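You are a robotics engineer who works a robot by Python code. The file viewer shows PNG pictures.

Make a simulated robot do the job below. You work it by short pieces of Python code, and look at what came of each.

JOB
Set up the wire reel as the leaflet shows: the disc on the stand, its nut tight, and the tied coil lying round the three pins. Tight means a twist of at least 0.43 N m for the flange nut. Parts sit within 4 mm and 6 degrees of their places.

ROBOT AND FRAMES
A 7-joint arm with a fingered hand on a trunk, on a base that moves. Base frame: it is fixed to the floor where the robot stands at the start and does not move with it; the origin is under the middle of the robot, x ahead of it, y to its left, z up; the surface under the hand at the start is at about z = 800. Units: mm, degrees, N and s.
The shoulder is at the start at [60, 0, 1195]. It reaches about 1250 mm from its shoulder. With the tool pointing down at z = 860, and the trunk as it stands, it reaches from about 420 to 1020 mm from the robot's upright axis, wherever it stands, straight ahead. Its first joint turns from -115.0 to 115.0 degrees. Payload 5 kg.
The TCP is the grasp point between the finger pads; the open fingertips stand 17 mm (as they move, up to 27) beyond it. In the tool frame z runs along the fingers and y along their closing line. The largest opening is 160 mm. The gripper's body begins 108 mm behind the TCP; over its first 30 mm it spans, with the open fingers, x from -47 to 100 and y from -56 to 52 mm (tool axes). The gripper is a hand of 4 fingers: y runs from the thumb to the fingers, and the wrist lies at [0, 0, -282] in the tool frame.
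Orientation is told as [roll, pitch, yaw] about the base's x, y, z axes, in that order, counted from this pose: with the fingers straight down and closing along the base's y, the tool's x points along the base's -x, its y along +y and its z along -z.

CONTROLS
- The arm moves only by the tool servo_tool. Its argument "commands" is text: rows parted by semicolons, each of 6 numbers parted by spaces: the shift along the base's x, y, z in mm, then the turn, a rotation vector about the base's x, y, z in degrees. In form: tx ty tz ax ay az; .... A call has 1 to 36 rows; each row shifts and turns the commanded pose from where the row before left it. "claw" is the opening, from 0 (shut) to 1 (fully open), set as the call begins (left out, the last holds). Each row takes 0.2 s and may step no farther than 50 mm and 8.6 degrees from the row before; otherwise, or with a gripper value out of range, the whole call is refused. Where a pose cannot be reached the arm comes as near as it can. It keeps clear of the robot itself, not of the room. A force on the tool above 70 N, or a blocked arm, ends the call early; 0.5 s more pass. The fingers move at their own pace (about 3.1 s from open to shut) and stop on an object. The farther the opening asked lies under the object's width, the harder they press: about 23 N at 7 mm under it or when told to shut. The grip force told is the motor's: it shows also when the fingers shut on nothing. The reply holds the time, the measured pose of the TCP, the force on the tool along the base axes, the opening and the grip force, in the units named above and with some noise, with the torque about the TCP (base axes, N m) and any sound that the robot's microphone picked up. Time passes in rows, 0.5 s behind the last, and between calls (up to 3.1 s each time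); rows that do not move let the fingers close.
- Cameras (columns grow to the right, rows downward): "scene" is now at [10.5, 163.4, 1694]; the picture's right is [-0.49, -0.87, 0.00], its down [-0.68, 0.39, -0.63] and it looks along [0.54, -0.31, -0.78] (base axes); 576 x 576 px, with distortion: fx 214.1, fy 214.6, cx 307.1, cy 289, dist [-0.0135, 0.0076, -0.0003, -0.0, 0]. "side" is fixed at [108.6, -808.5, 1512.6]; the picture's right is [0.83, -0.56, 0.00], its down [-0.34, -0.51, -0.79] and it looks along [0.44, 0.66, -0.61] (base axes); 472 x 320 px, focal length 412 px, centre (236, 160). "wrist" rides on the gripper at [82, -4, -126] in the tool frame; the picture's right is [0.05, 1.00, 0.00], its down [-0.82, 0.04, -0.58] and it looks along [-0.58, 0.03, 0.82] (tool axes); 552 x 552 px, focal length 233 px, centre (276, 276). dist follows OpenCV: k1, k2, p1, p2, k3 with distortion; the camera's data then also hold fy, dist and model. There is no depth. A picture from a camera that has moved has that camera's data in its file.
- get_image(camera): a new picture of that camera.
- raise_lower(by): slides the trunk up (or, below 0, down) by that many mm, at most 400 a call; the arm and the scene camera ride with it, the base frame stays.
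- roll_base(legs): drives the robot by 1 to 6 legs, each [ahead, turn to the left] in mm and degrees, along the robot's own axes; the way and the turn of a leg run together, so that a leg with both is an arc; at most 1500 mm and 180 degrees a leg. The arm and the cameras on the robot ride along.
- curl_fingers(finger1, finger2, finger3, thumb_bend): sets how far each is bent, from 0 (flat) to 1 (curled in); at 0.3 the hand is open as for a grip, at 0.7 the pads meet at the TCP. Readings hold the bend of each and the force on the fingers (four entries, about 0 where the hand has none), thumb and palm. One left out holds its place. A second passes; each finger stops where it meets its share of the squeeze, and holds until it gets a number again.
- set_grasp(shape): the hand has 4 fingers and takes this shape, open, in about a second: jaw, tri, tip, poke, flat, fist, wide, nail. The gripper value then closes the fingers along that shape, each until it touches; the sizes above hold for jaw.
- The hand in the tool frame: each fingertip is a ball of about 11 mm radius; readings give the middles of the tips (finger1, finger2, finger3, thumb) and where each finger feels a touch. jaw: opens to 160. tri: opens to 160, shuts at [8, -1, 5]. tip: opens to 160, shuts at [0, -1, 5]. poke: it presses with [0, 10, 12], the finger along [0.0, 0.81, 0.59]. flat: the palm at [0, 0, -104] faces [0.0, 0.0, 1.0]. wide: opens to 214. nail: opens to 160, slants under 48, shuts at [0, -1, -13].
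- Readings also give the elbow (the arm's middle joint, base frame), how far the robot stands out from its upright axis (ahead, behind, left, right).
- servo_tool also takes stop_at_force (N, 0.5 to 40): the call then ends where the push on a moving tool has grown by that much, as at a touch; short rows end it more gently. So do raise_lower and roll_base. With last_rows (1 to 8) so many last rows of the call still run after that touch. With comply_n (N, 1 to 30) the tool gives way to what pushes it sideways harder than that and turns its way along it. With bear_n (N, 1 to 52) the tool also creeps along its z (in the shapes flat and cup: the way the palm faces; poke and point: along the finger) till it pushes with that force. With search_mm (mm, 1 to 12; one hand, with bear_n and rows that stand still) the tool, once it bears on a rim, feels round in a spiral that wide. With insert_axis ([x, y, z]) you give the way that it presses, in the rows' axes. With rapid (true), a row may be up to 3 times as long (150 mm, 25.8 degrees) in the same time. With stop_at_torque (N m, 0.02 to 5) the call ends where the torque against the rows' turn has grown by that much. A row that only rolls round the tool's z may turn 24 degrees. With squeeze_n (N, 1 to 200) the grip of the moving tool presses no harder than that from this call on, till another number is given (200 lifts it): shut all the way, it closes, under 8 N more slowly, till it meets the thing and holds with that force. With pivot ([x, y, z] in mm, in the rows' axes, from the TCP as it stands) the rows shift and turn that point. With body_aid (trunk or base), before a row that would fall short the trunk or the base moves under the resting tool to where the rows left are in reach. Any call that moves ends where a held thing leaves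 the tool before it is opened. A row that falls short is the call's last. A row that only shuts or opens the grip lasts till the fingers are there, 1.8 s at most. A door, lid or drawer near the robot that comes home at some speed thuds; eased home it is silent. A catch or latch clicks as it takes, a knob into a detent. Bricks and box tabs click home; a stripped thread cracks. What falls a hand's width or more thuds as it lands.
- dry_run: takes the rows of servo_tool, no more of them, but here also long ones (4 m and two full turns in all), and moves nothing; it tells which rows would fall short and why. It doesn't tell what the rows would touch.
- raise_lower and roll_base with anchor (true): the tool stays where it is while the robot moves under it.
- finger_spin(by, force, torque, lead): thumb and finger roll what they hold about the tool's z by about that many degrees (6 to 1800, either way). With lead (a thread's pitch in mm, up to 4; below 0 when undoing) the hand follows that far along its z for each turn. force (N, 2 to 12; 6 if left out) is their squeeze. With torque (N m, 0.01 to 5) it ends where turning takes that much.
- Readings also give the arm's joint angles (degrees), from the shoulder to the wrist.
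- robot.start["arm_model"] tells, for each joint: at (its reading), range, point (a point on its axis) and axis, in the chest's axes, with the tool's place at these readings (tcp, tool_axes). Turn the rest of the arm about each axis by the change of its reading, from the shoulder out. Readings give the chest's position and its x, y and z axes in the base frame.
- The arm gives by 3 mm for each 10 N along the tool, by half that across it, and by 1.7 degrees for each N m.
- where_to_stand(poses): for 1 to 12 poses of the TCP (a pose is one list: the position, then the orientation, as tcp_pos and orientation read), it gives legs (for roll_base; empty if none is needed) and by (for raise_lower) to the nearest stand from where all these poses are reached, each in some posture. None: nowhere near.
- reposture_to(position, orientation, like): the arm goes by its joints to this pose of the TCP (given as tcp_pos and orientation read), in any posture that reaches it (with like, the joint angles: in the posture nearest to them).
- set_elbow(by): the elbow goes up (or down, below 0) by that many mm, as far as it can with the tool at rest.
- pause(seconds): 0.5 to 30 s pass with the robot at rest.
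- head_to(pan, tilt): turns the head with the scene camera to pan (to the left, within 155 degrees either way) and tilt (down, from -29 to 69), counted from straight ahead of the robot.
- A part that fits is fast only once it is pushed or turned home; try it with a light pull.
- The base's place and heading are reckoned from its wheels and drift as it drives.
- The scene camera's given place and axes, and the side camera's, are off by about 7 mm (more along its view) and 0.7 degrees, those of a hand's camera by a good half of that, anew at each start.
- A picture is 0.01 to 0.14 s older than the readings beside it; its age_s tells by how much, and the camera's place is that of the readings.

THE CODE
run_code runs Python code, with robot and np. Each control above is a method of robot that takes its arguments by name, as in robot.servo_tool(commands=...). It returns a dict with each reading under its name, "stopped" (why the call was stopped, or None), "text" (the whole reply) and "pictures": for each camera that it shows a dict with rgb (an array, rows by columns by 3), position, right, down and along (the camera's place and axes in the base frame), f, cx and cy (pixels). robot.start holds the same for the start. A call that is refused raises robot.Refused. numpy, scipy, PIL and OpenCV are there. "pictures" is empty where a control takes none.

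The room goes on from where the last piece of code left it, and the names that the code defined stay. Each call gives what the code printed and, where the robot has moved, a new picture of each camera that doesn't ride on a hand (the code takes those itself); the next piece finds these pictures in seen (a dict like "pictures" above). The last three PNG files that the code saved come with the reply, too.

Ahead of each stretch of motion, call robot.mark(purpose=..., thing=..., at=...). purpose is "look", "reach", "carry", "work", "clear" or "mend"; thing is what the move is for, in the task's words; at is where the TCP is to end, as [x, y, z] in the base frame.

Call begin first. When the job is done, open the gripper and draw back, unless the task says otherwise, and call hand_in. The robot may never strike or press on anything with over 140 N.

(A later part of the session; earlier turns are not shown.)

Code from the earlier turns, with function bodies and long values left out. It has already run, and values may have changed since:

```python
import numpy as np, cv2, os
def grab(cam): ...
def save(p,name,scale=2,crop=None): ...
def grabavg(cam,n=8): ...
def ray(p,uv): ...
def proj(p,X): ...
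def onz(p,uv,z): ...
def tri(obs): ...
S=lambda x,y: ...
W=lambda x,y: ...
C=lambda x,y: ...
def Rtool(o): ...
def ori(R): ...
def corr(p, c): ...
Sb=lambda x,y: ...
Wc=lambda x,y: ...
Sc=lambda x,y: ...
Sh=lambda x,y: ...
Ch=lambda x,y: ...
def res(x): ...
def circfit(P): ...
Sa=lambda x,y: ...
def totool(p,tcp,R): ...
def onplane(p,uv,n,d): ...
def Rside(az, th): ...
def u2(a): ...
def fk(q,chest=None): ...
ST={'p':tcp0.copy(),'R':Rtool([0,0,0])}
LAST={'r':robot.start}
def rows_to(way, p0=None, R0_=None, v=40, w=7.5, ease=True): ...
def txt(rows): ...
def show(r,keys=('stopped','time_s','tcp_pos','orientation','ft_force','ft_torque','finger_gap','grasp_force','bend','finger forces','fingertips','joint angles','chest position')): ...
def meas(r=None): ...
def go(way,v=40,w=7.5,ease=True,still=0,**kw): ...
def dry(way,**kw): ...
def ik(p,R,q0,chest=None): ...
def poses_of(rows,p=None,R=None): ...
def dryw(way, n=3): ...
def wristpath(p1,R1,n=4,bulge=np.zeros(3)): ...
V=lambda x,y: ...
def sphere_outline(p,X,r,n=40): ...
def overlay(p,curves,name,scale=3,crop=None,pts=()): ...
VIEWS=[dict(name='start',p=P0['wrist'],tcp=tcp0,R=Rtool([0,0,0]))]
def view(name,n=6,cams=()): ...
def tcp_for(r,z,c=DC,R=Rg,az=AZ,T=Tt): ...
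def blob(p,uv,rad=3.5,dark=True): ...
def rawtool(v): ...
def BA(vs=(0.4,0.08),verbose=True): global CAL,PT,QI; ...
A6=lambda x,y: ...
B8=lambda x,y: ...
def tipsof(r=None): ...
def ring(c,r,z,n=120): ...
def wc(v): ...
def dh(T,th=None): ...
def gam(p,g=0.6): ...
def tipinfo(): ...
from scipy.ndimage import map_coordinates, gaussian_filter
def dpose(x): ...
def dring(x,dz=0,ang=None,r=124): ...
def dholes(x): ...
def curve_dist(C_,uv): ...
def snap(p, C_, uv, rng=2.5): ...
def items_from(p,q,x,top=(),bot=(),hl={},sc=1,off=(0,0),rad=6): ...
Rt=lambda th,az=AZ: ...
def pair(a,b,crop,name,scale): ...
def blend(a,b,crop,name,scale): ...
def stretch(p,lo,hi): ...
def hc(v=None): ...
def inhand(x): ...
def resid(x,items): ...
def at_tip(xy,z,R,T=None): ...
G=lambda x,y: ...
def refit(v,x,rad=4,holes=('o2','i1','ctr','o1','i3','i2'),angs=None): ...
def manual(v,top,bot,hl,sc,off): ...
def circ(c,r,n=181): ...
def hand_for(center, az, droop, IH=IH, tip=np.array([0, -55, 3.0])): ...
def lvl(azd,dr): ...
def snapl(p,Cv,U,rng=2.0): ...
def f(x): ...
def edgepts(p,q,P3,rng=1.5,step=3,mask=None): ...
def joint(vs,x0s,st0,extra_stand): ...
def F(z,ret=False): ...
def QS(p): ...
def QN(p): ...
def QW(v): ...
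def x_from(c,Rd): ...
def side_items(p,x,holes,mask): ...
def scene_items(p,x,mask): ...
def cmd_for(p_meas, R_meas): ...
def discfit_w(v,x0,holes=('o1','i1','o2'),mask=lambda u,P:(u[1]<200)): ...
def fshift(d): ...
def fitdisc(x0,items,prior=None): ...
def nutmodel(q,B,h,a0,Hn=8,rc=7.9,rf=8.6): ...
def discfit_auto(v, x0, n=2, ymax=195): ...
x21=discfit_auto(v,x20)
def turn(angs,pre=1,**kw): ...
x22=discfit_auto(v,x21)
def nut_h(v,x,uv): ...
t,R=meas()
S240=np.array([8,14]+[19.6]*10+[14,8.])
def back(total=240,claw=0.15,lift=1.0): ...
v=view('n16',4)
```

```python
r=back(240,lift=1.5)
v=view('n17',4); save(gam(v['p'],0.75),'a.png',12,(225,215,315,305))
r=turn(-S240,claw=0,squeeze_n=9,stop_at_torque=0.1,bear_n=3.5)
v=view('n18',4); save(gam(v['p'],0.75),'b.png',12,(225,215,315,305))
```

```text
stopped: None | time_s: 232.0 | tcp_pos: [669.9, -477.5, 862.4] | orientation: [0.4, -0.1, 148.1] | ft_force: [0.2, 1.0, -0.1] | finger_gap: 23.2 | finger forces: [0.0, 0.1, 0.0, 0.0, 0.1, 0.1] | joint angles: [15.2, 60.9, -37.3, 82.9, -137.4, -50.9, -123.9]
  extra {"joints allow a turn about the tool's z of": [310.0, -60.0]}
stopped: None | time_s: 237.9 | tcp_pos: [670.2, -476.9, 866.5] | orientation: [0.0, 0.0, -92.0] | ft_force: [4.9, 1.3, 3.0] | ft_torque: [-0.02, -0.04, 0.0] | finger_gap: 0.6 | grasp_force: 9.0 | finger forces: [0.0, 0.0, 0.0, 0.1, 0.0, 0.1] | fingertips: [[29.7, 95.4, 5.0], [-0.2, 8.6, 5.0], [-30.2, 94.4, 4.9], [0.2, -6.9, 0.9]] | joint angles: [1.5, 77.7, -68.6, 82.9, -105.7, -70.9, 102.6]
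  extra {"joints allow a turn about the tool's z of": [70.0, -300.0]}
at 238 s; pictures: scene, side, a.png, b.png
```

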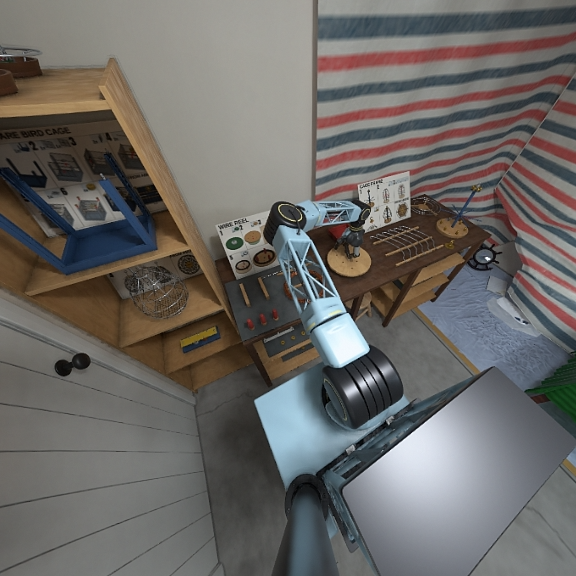

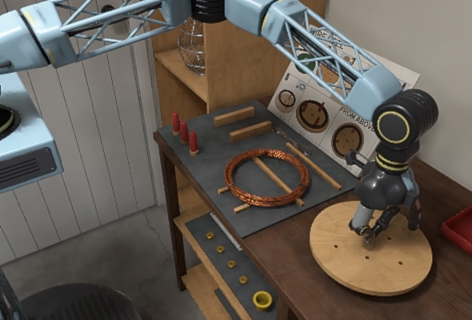

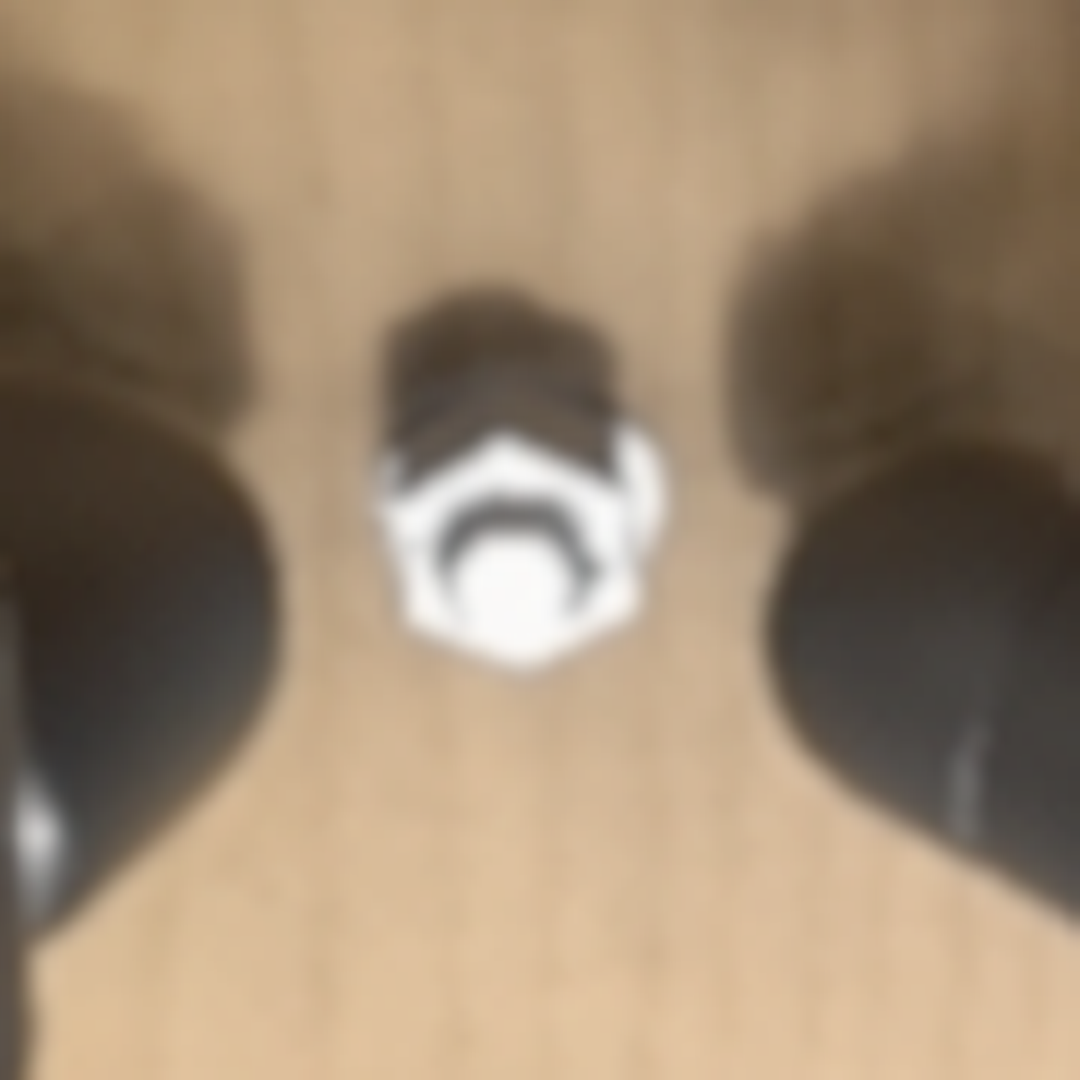

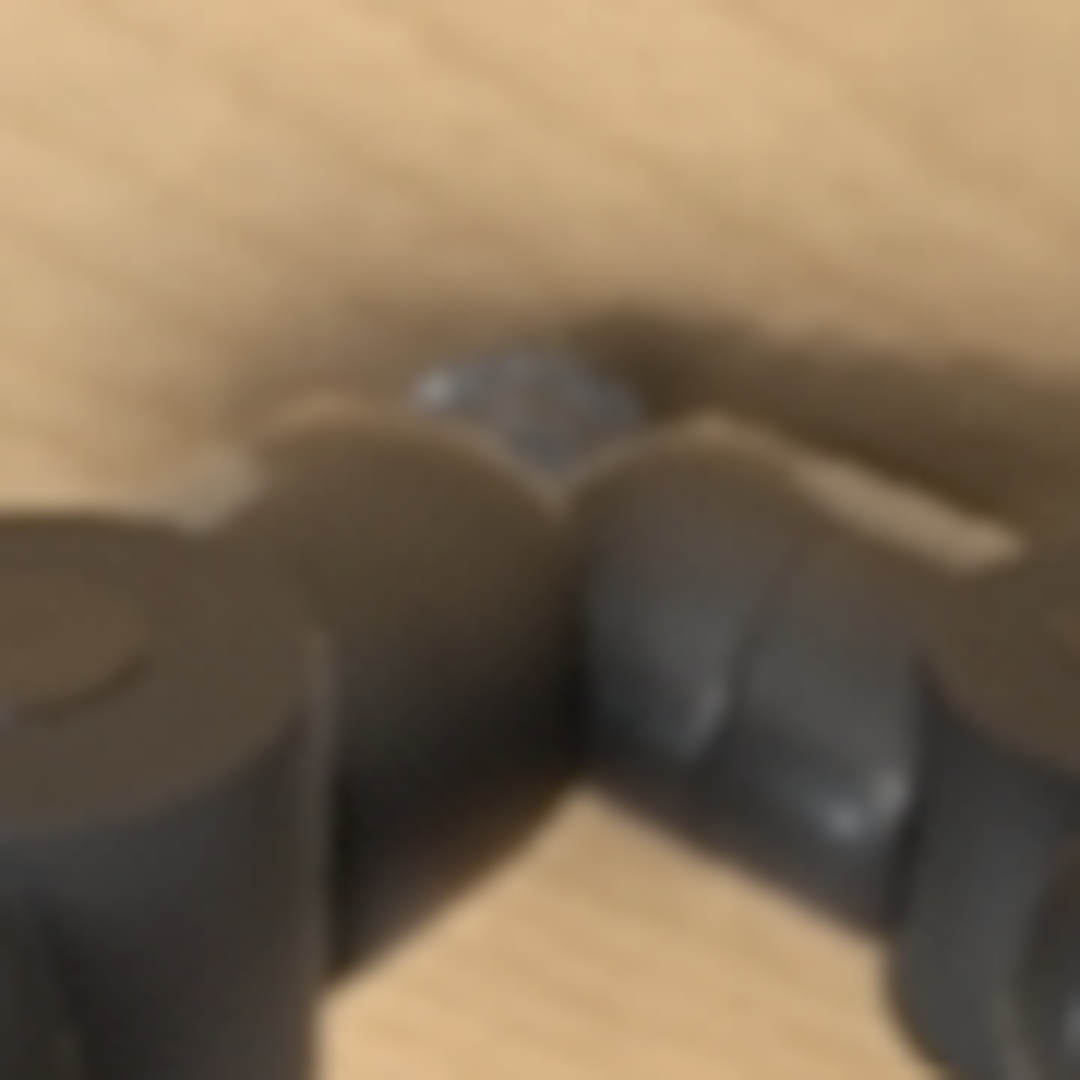

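```python
robot.mark(purpose='mend',thing='flange nut',at=[670.5,-478.5,861.])
t,R=meas(); print(t)
n=10; a=np.r_[8,[(240-16)/n]*n,8]
rows=np.r_[np.zeros((1,6)),np.c_[np.zeros((len(a),5)),a]]
r=robot.servo_tool(commands=txt(rows),claw=0.15); LAST['r']=r; show(r)
v=view('n19',10,['side']); t,R=meas(); x23=discfit_auto(v,x22); print('stud in tool',R.T@(x23[:3]-t))
save(gam(v['p'],0.6),'a.png',24,(248,232,290,278)); save(gam(v['side'],0.8),'b.png',22,(350,215,395,255))
```

```text
[ 670.2 -476.9  866.5]
stopped: None | time_s: 242.8 | tcp_pos: [669.4, -478.4, 864.6] | orientation: [0.1, -0.1, 148.2] | ft_force: [0.2, -0.3, 0.6] | ft_torque: [0.05, 0.04, 0.02] | finger_gap: 23.0 | grasp_force: 0.0 | bend: [0.01, 0.64, 0.02, 0.64] | finger forces: [0.1, 0.1, 0.0, 0.0, 0.0, 0.0] | fingertips: [[30.1, 124.9, -14.9], [0.0, 22.9, 6.8], [-29.5, 124.2, -15.0], [-0.2, -24.4, 3.7]] | joint angles: [16.1, 60.2, -35.8, 83.0, -139.0, -50.3, -123.1] | chest position: [-0.4, 0.5, 1197.8]
  extra {"joints allow a turn about the tool's z of": [310.0, -60.0]}
disc [ 671.   -478.6   843.04   -0.16    0.32   38.38] rms 0.76 sd [0.13 0.17 0.11 0.14 0.1  0.16]
disc [ 671.   -478.61  843.01   -0.16    0.32   38.39] rms 0.75 sd [0.13 0.17 0.11 0.14 0.1  0.16]
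stud in tool [ 1.51 -0.7  21.59]
at 243 s; pictures: scene, side, a.png, b.png
```

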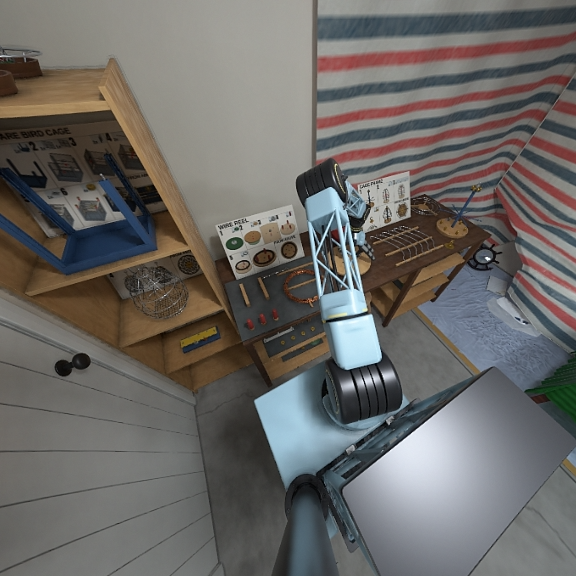

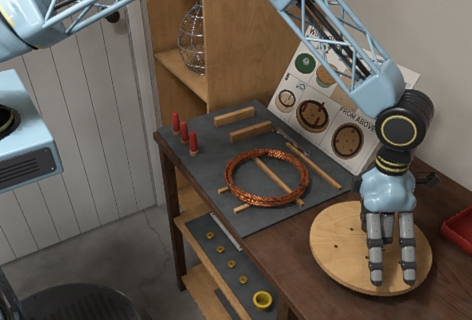

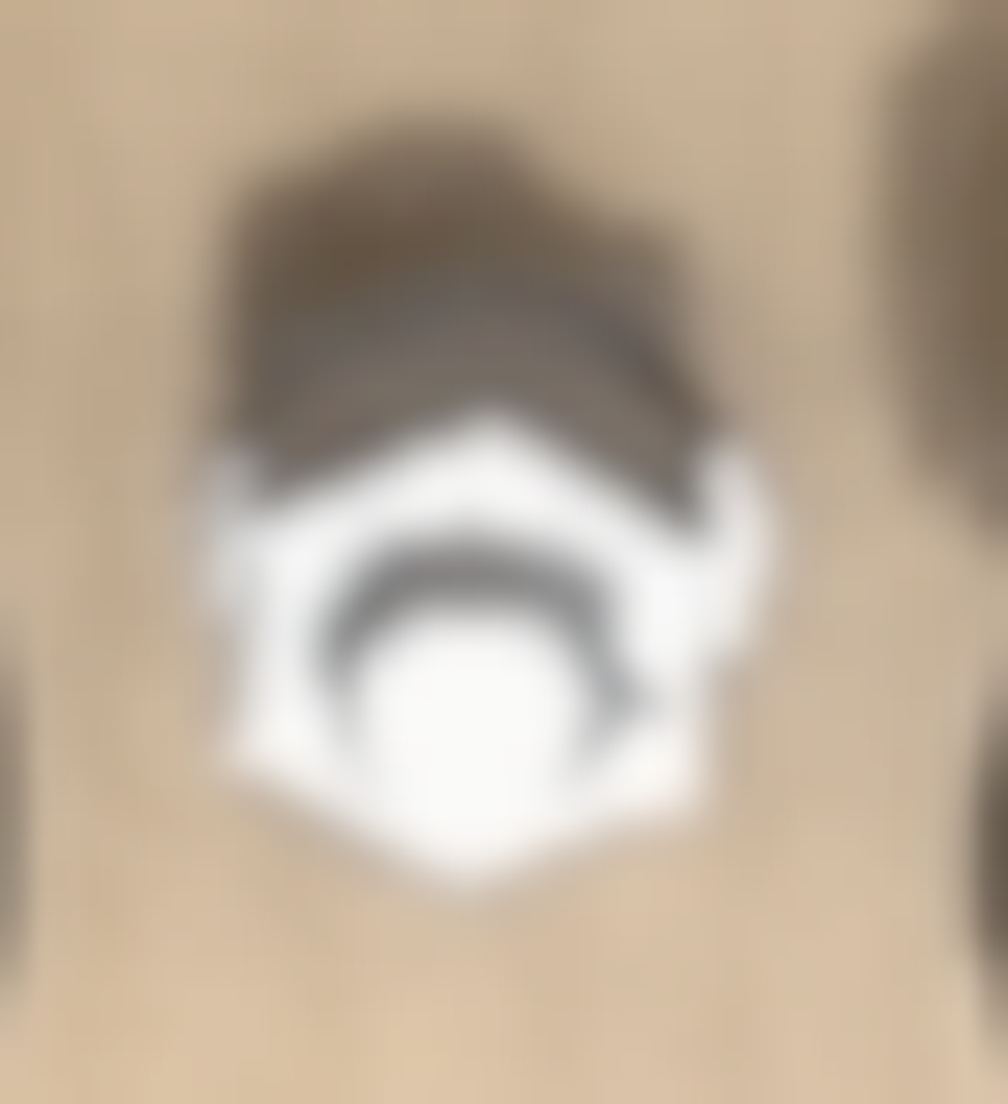

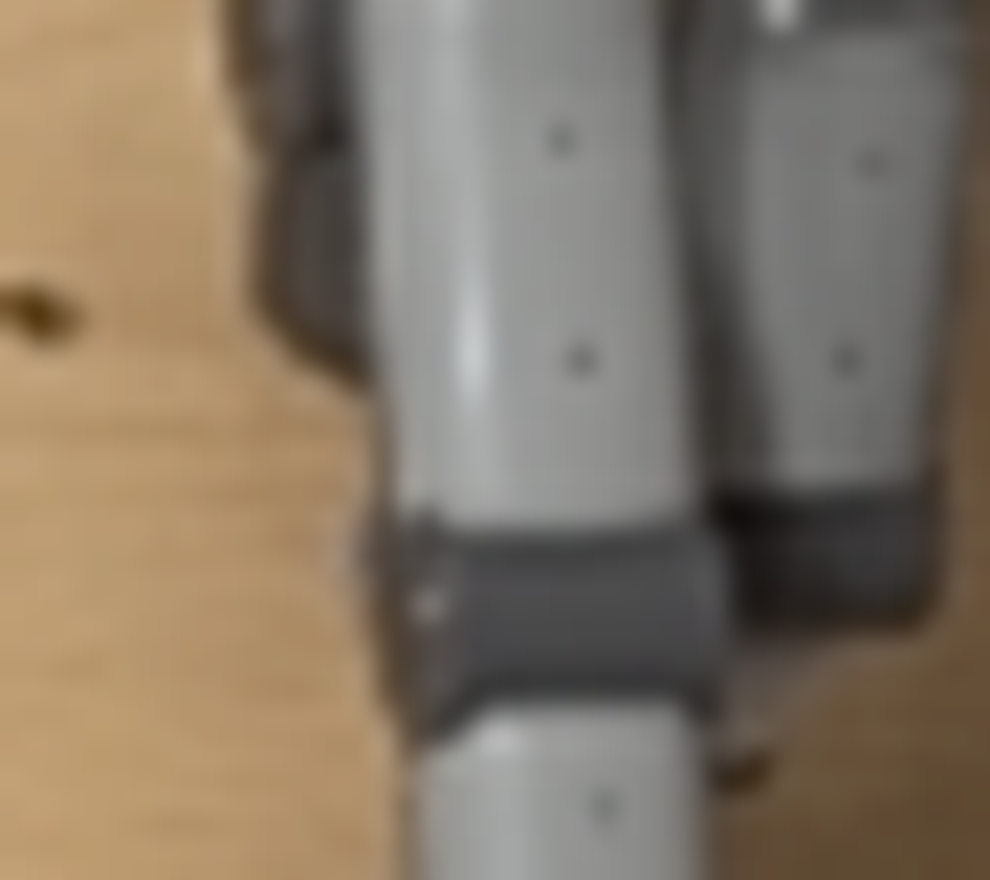

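```python
t,R=meas(); ST['p'],ST['R']=t,R
robot.mark(purpose='work',thing='flange nut',at=[670.3,-478.3,860.5])
r=go([(t+R[:,0]*0.8+[0,0,-4],None)],v=2,ease=False)
r=turn(-S240,claw=0,squeeze_n=5,stop_at_torque=0.08,bear_n=6)
v=view('n20',4); save(gam(v['p'],0.6),'b.png',12,(225,215,315,305))
```

```text
stopped: None | time_s: 243.8 | tcp_pos: [670.2, -478.6, 860.8] | orientation: [0.1, -0.1, 147.8] | ft_force: [0.5, -1.2, 0.8] | ft_torque: [0.03, 0.05, 0.0] | finger_gap: 23.0 | grasp_force: 0.0 | bend: [0.01, 0.64, 0.02, 0.64] | finger forces: [0.0, 0.1, 0.0, 0.0, 0.1, 0.1] | fingertips: [[30.1, 124.9, -14.9], [0.0, 22.9, 6.8], [-29.5, 124.2, -15.0], [-0.2, -24.4, 3.7]] | joint angles: [16.2, 60.6, -35.7, 82.8, -138.8, -50.2, -122.8] | chest position: [-0.4, 0.8, 1197.8]
  extra {"joints allow a turn about the tool's z of": [310.0, -60.0]}
stopped: None | time_s: 249.9 | tcp_pos: [670.7, -479.0, 865.0] | orientation: [0.2, 0.0, -92.2] | ft_force: [3.7, 1.9, 8.1] | ft_torque: [0.03, -0.06, 0.03] | finger_gap: 5.3 | grasp_force: 5.6 | finger forces: [0.1, 8.7, 0.0, 0.0, 1.7, 0.0] | fingertips: [[29.6, 99.4, 2.7], [0.1, 8.2, 4.1], [-30.3, 99.8, 1.1], [-0.2, -11.3, 2.8]] | joint angles: [1.9, 77.5, -68.0, 82.8, -105.9, -70.5, 102.8]
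  extra {'touch': [None, [-0.3, 6.9, 13.4], None, [0.2, -3.1, 8.7]], "joints allow a turn about the tool's z of": [70.0, -300.0]}
at 250 s; pictures: scene, side, b.png
```

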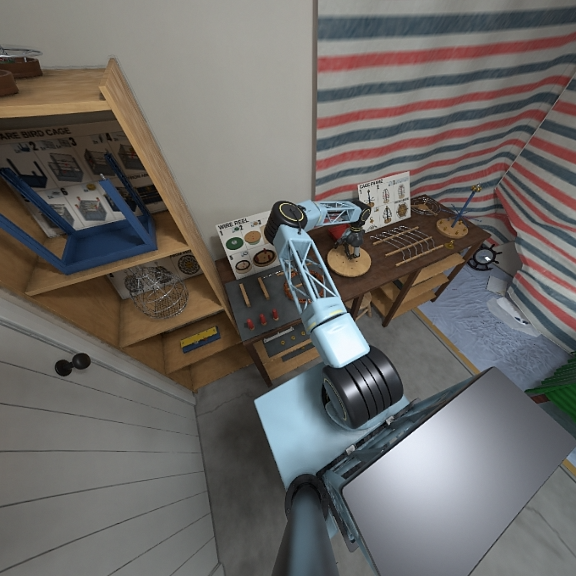

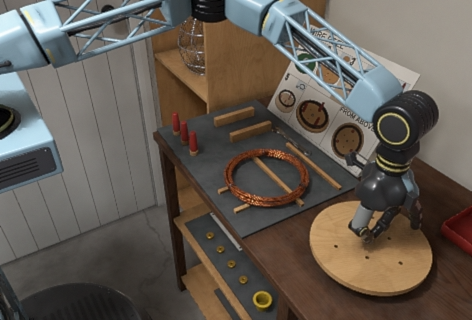

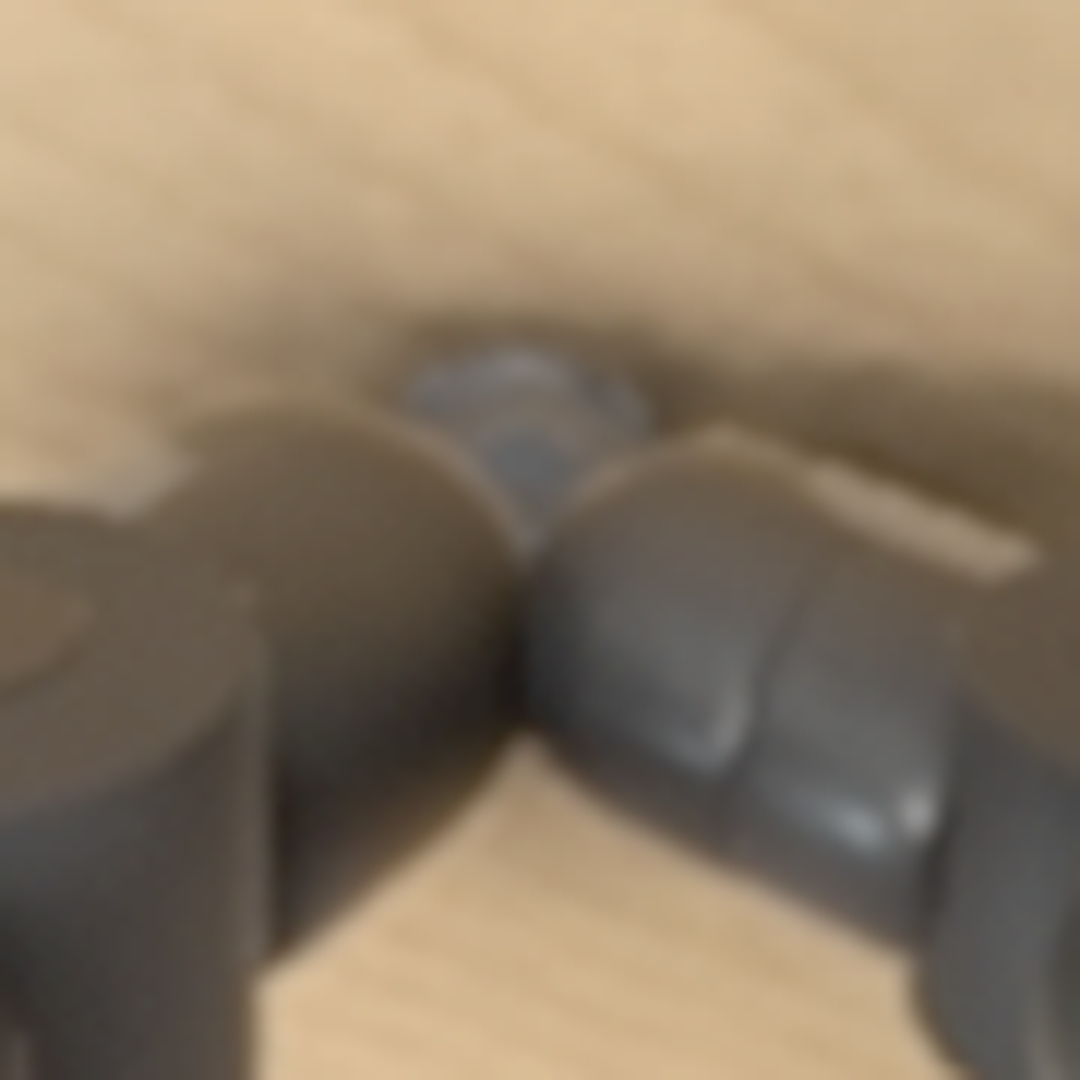

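```python
def byname(n): return [w for w in VIEWS if w['name']==n]
def hexfit(v,x,uv0):
    # fit the bright top face (hex) with a blurred model; gives height of the top face and its phase
    qw=QW(v); g=v['p']['rgb'].astype(float)[...,2]
    return g
for nm in('n11','n13','n15','n17','n19'):
    for w in byname(nm):
        x=discfit_auto(w,x23,n=2); qw=QW(w); g=w['p']['rgb'].astype(float)[...,2]
        # profile along the projected vertical axis of the stud
        hs=np.arange(-14,34,0.05); U=np.array([proj(qw,x[:3]+[0,0,h]) for h in hs]); pr=map_coordinates(g,[U[:,1]-.5,U[:,0]-.5],order=3)
        d=np.gradient(gaussian_filter(pr,6),hs)
        pk=[(round(hs[i],2),round(d[i])) for i in range(1,len(d)-1) if abs(d[i])>7 and abs(d[i])>=abs(d[i-1]) and abs(d[i])>abs(d[i+1])]
        t_=qw['position']-x[:3]; print(nm,'tan',round(np.hypot(*t_[:2])/(t_[2]-10),3),pk)
```

```text
disc [ 670.97 -479.    843.85   -0.2     0.14   38.37] rms 0.62 sd [0.13 0.18 0.11 0.15 0.11 0.17]
disc [ 670.98 -479.01  843.85   -0.19    0.14   38.37] rms 0.61 sd [0.12 0.17 0.11 0.15 0.1  0.17]
n11 tan 0.569 [(np.float64(-0.6), 41), (np.float64(5.75), -26), (np.float64(8.15), 28), (np.float64(18.15), -51), (np.float64(20.75), 47), (np.float64(24.3), -42)]
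disc [ 670.7  -478.6   843.81   -0.2     0.32   38.32] rms 0.74 sd [0.13 0.17 0.11 0.14 0.1  0.16]
disc [ 670.69 -478.6   843.81   -0.19    0.31   38.32] rms 0.74 sd [0.13 0.17 0.11 0.14 0.1  0.16]
n13 tan 0.613 [(np.float64(-12.65), 9), (np.float64(-0.65), 49), (np.float64(5.25), -47), (np.float64(8.1), 51), (np.float64(17.55), -58), (np.float64(19.75), 41), (np.float64(22.25), -28)]
disc [ 671.26 -478.99  843.04   -0.09    0.39   38.32] rms 0.74 sd [0.13 0.17 0.11 0.14 0.1  0.16]
disc [ 671.28 -478.99  843.05   -0.09    0.4    38.32] rms 0.74 sd [0.13 0.17 0.11 0.14 0.1  0.17]
n15 tan 0.635 [(np.float64(-12.05), 8), (np.float64(-0.8), 47), (np.float64(5.2), -51), (np.float64(8.0), 51), (np.float64(16.75), -12), (np.float64(19.0), 10), (np.float64(21.75), -41)]
disc [ 671.34 -479.29  843.24   -0.27    0.37   38.33] rms 0.75 sd [0.13 0.16 0.1  0.13 0.1  0.14]
disc [ 671.36 -479.38  843.24   -0.22    0.37   38.35] rms 0.76 sd [0.13 0.17 0.11 0.14 0.1  0.16]
n15 tan 0.621 [(np.float64(-0.8), 57), (np.float64(4.25), -59), (np.float64(7.65), 52), (np.float64(20.8), -44)]
disc [ 671.45 -477.88  843.3    -0.33    0.35   38.29] rms 0.73 sd [0.13 0.17 0.11 0.14 0.1  0.16]
disc [ 671.43 -477.89  843.28   -0.31    0.33   38.29] rms 0.72 sd [0.13 0.17 0.11 0.14 0.1  0.16]
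n17 tan 0.618 [(np.float64(-1.9), 52), (np.float64(3.65), -56), (np.float64(7.9), 57), (np.float64(20.25), -45)]
disc [ 671.01 -478.6   843.01   -0.16    0.32   38.39] rms 0.75 sd [0.13 0.18 0.11 0.15 0.11 0.17]
disc [ 671.01 -478.6   843.01   -0.16    0.33   38.39] rms 0.75 sd [0.13 0.18 0.11 0.15 0.11 0.16]
n19 tan 0.607 [(np.float64(-2.7), 49), (np.float64(3.35), -50), (np.float64(7.9), 55), (np.float64(20.55), -40)]
at 250 s; pictures: none, as the robot has not moved
```

```python
def profile(w):
    x=discfit_auto(w,x23,n=2); qw=QW(w); g=w['p']['rgb'].astype(float)[...,2]
    hs=np.arange(-18,34,0.05); U=np.array([proj(qw,x[:3]+[0,0,h]) for h in hs]); pr=map_coordinates(g,[U[:,1]-.5,U[:,0]-.5],order=3)
    d=np.gradient(gaussian_filter(pr,6),hs)
    pk=[(float(round(hs[i],2)),round(d[i])) for i in range(1,len(d)-1) if abs(d[i])>7 and abs(d[i])>=abs(d[i-1]) and abs(d[i])>abs(d[i+1])]
    print(w['name'],pk,'stud in tool',w['R'].T@(x[:3]-w['tcp'])); return x
def back2(zto=860.0):
    t,R=meas(); dz=zto-(t[2]-0.3*max(0,LAST['r']['ft_force'][2]))
    a=np.r_[8,[22.4]*10,8]; rows=np.r_[np.zeros((1,6)),np.c_[np.zeros((len(a),5)),a]]
    up=max(0,2-(-dz)); rows[1,2]=up; rows[-1,2]=dz-up
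    r=robot.servo_tool(commands=txt(rows),claw=0.15); LAST['r']=r
    show(r,keys=('stopped','time_s','tcp_pos','orientation','ft_force','finger_gap','finger forces','joint angles')); return r
robot.mark(purpose='mend',thing='flange nut',at=[670.5,-478.5,860.])
r=back2()
v=view('n21',6); x23=profile(v); save(gam(v['p'],0.6),'a.png',12,(225,215,315,305))
```

```text
stopped: None | time_s: 254.3 | tcp_pos: [670.7, -478.7, 861.1] | orientation: [0.2, 0.0, 148.3] | ft_force: [-0.4, -0.9, 1.3] | finger_gap: 24.5 | finger forces: [0.0, 0.1, 0.0, 0.0, 1.8, 0.0] | joint angles: [17.1, 60.1, -34.2, 82.5, -140.6, -49.8, -122.1]
  extra {'touch': [None, None, None, [1.6, -27.2, 19.2]], "joints allow a turn about the tool's z of": [310.0, -60.0]}
disc [ 670.55 -477.55  843.69   -0.34    0.28   38.37] rms 0.76 sd [0.13 0.17 0.11 0.14 0.1  0.17]
disc [ 670.54 -477.56  843.67   -0.33    0.29   38.38] rms 0.76 sd [0.13 0.17 0.11 0.15 0.1  0.18]
n21 [(-2.05, 54), (3.7, -52), (7.65, 56), (20.15, -40)] stud in tool [-0.74 -0.94 17.43]
at 254 s; pictures: scene, side, a.png
```

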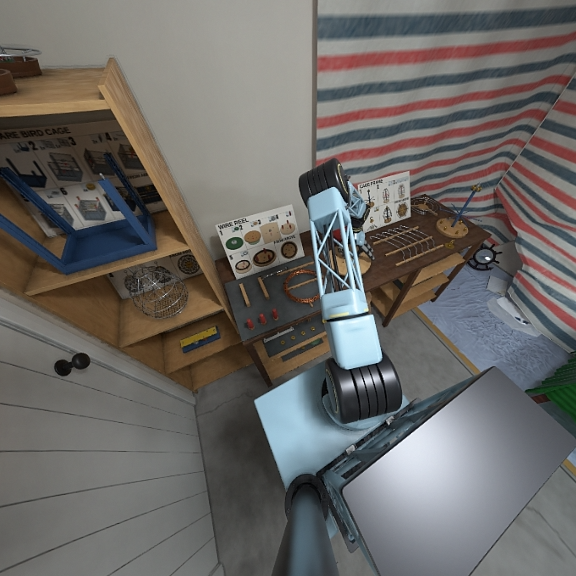

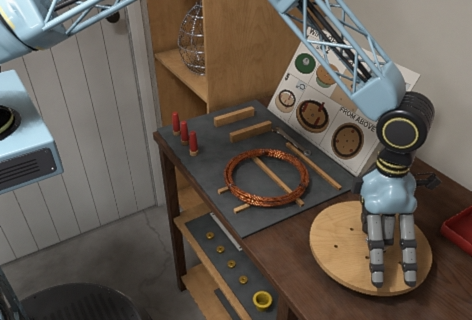

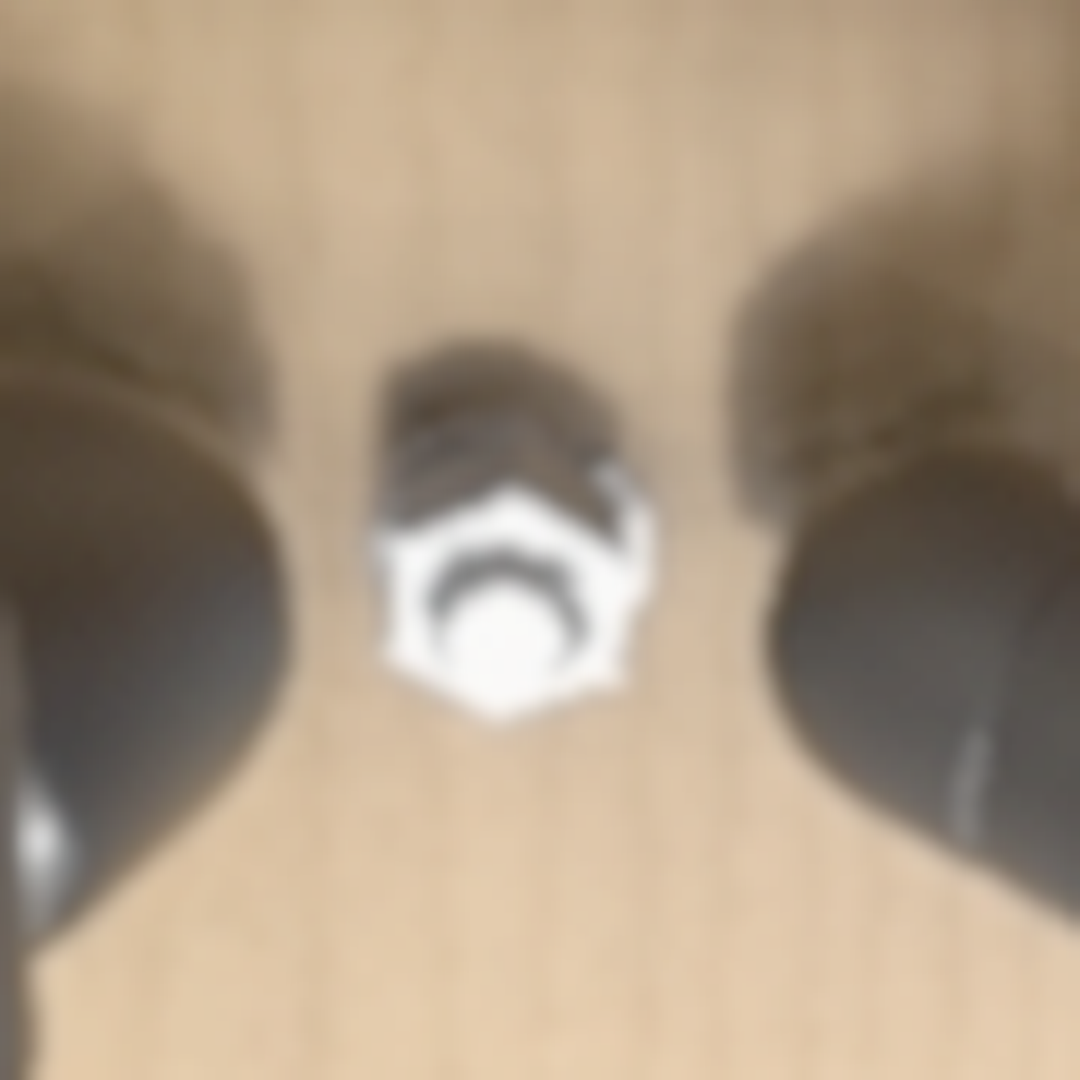

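```python
t,R=meas(); ST['p'],ST['R']=t,R
robot.mark(purpose='work',thing='flange nut',at=[670.,-478.,860.])
rows=np.zeros((6,6)); rows[0,:3]=-1.0*R[:,0]; rows[0,5]=-4
r=robot.servo_tool(commands=txt(rows),bear_n=12); LAST['r']=r; show(r)
r=robot.servo_tool(commands=txt(np.zeros((9,6))),claw=0,squeeze_n=200,bear_n=22); LAST['r']=r; show(r)
v=view('n22',4); save(gam(v['p'],0.6),'b.png',6,(180,190,360,340))
```

```text
stopped: None | time_s: 256.1 | tcp_pos: [669.9, -478.5, 860.8] | orientation: [-0.4, 0.1, 144.2] | ft_force: [-2.2, 1.0, 13.7] | ft_torque: [0.19, -0.1, 0.06] | finger_gap: 22.9 | grasp_force: 0.0 | bend: [0.01, 0.64, 0.02, 0.65] | finger forces: [0.0, 2.3, 0.1, 0.0, 10.9, 0.1] | fingertips: [[30.2, 124.5, -15.0], [0.0, 22.1, 6.6], [-30.0, 122.9, -14.2], [0.3, -24.2, 4.8]] | joint angles: [17.0, 60.2, -34.7, 82.7, -139.3, -50.0, -119.1] | chest position: [-1.7, 0.4, 1197.0]
  extra {'mean force': [-1.46, 1.41, 11.34], 'touch': [None, [-0.1, 20.5, 18.9], None, [0.0, -27.1, 19.6]], "joints allow a turn about the tool's z of": [300.0, -70.0]}
stopped: None | time_s: 258.6 | tcp_pos: [671.1, -476.7, 859.8] | orientation: [-0.7, 0.1, 144.2] | ft_force: [1.7, 4.6, 17.5] | ft_torque: [0.1, -0.09, 0.0] | finger_gap: 9.6 | grasp_force: 14.0 | bend: [0.07, 0.69, 0.07, 0.69] | finger forces: [0.0, 19.0, 0.1, 0.0, 27.6, 0.1] | fingertips: [[29.8, 118.9, -10.1], [-0.4, 13.9, 4.2], [-29.9, 117.8, -8.6], [-0.2, -13.2, 3.4]] | joint angles: [17.1, 60.2, -34.5, 82.6, -139.1, -50.0, -119.1] | chest position: [-1.6, 0.7, 1196.8]
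  extra {'mean force': [1.62, 5.38, 21.75], 'touch': [None, [0.0, 7.5, 7.9], None, [0.1, -6.8, 10.9]], "joints allow a turn about the tool's z of": [300.0, -70.0]}
at 259 s; pictures: scene, side, b.png
```

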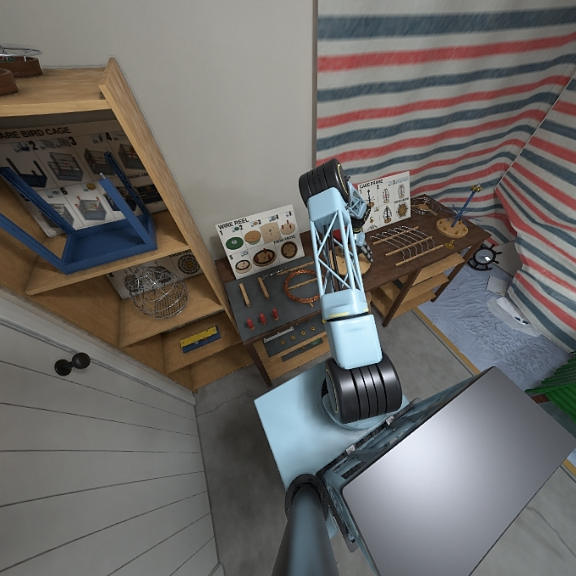

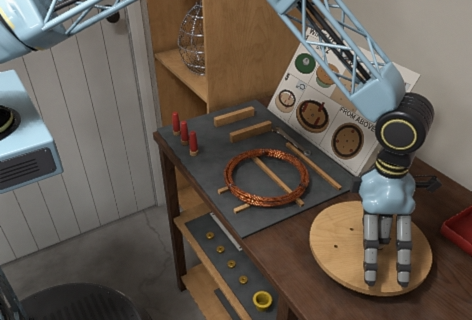

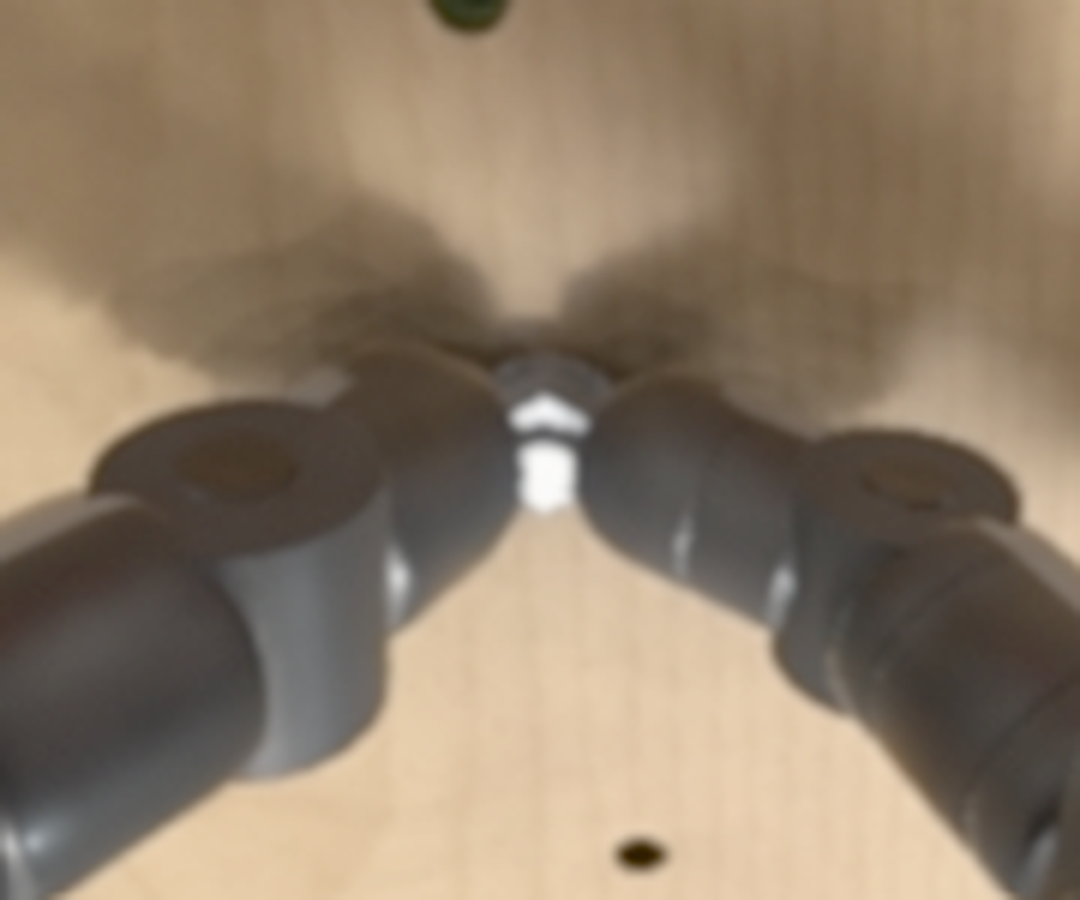

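```python
def step(a,n=3,**kw):
    rows=np.c_[np.zeros((n,5)),np.full(n,-a/n)]
    r=robot.servo_tool(commands=txt(rows),**kw); LAST['r']=r; ST['p'],ST['R']=meas(r)
    print(r['stopped'],r['tcp_pos'],r['orientation'],'F',r['ft_force'],'T',r['ft_torque'],'grip',r['grasp_force'],r['finger forces'],r.get('touch'),r.get('sound')); return r
for k in range(4):
    r=step(10,3,bear_n=20,stop_at_torque=0.6)
    if r['stopped'] or r['ft_torque'][2]>0.55 or r['finger_gap']<5: break
v=view('n23',4); save(gam(v['p'],0.6),'b.png',6,(180,190,360,340)); x24=discfit_auto(v,x23)
```

```text
None [671.9, -476.3, 860.4] [-0.3, 0.0, 134.5] F [2.0, 5.1, 22.2] T [0.22, -0.1, 0.15] grip 5.0 [0.0, 9.6, 0.1, 0.0, 25.9, 0.1] [None, [-0.9, 10.1, 9.9], None, [-0.7, -11.1, 12.7]] None
None [672.2, -476.7, 860.6] [-0.1, 0.1, 124.4] F [0.5, 5.7, 20.6] T [0.14, -0.09, 0.09] grip 5.1 [0.0, 8.7, 0.0, 0.0, 22.4, 0.1] [None, [-0.3, 10.0, 9.7], None, [0.4, -10.2, 12.6]] None
None [671.8, -477.6, 860.1] [-0.3, -0.2, 114.5] F [2.2, 6.2, 23.1] T [0.13, -0.16, 0.14] grip 5.1 [0.1, 9.3, 0.1, 0.1, 22.2, 0.0] [None, [0.1, 10.4, 12.1], None, [0.9, -10.3, 12.8]] None
None [672.6, -478.4, 861.3] [-0.2, 0.0, 104.2] F [5.0, 2.8, 18.4] T [0.12, -0.16, 0.08] grip 4.9 [0.1, 7.6, 0.0, 0.0, 19.8, 0.0] [None, [-0.4, 9.6, 10.5], None, [-0.5, -10.3, 12.5]] None
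disc [ 671.13 -478.15  844.79    0.05    0.5    38.27] rms 0.57 sd [0.22 0.23 0.14 0.16 0.19 0.29]
disc [ 671.37 -478.13  844.82    0.      0.65   38.11] rms 0.54 sd [0.22 0.21 0.14 0.16 0.19 0.27]
at 263 s; pictures: scene, side, b.png
```

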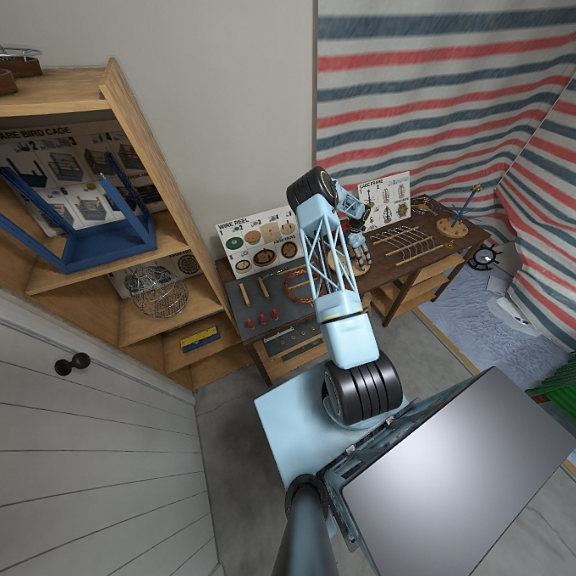

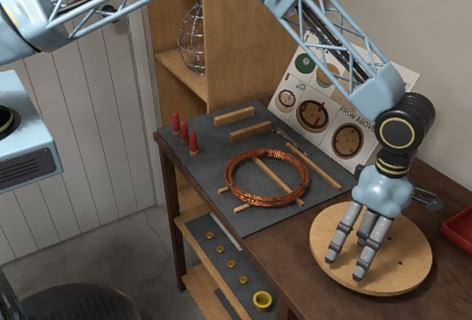

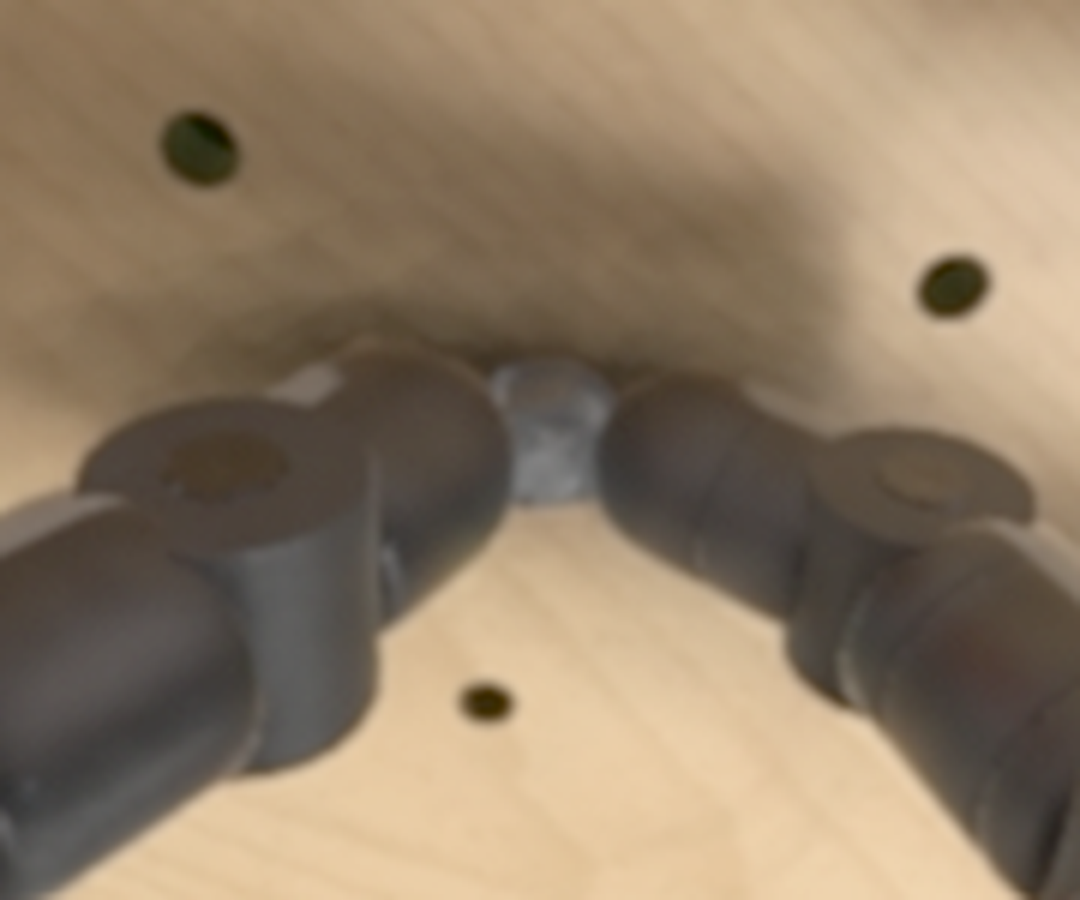

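```python
rows=np.zeros((22,6)); rows[:6,5]=-22/6; rows[12:,5]=-3.5
r=robot.servo_tool(commands=txt(rows),claw=0,squeeze_n=30,bear_n=24,stop_at_torque=0.5); LAST['r']=r; ST['p'],ST['R']=meas(r); show(r)
v=view('n24',4); save(gam(v['p'],0.6),'b.png',6,(180,190,360,340))
```

```text
stopped: None | time_s: 267.4 | tcp_pos: [671.0, -480.5, 858.9] | orientation: [-0.5, -0.2, 47.4] | ft_force: [1.0, -0.9, 22.8] | ft_torque: [0.0, -0.09, 0.11] | finger_gap: 11.0 | grasp_force: 5.4 | bend: [0.1, 0.67, 0.1, 0.69] | finger forces: [0.0, 13.6, 0.0, 0.0, 19.3, 0.1] | fingertips: [[29.4, 115.2, -6.7], [-0.3, 17.2, 6.0], [-31.0, 114.9, -8.1], [0.3, -13.6, 2.8]] | joint angles: [8.0, 67.8, -52.0, 82.9, -120.9, -58.3, -32.0] | chest position: [-1.8, 0.6, 1196.9]
  extra {'touch': [None, [-0.2, 10.8, 11.8], None, [0.6, -10.6, 12.5]], "joints allow a turn about the tool's z of": [210.0, -160.0]}
at 267 s; pictures: scene, side, b.png
```

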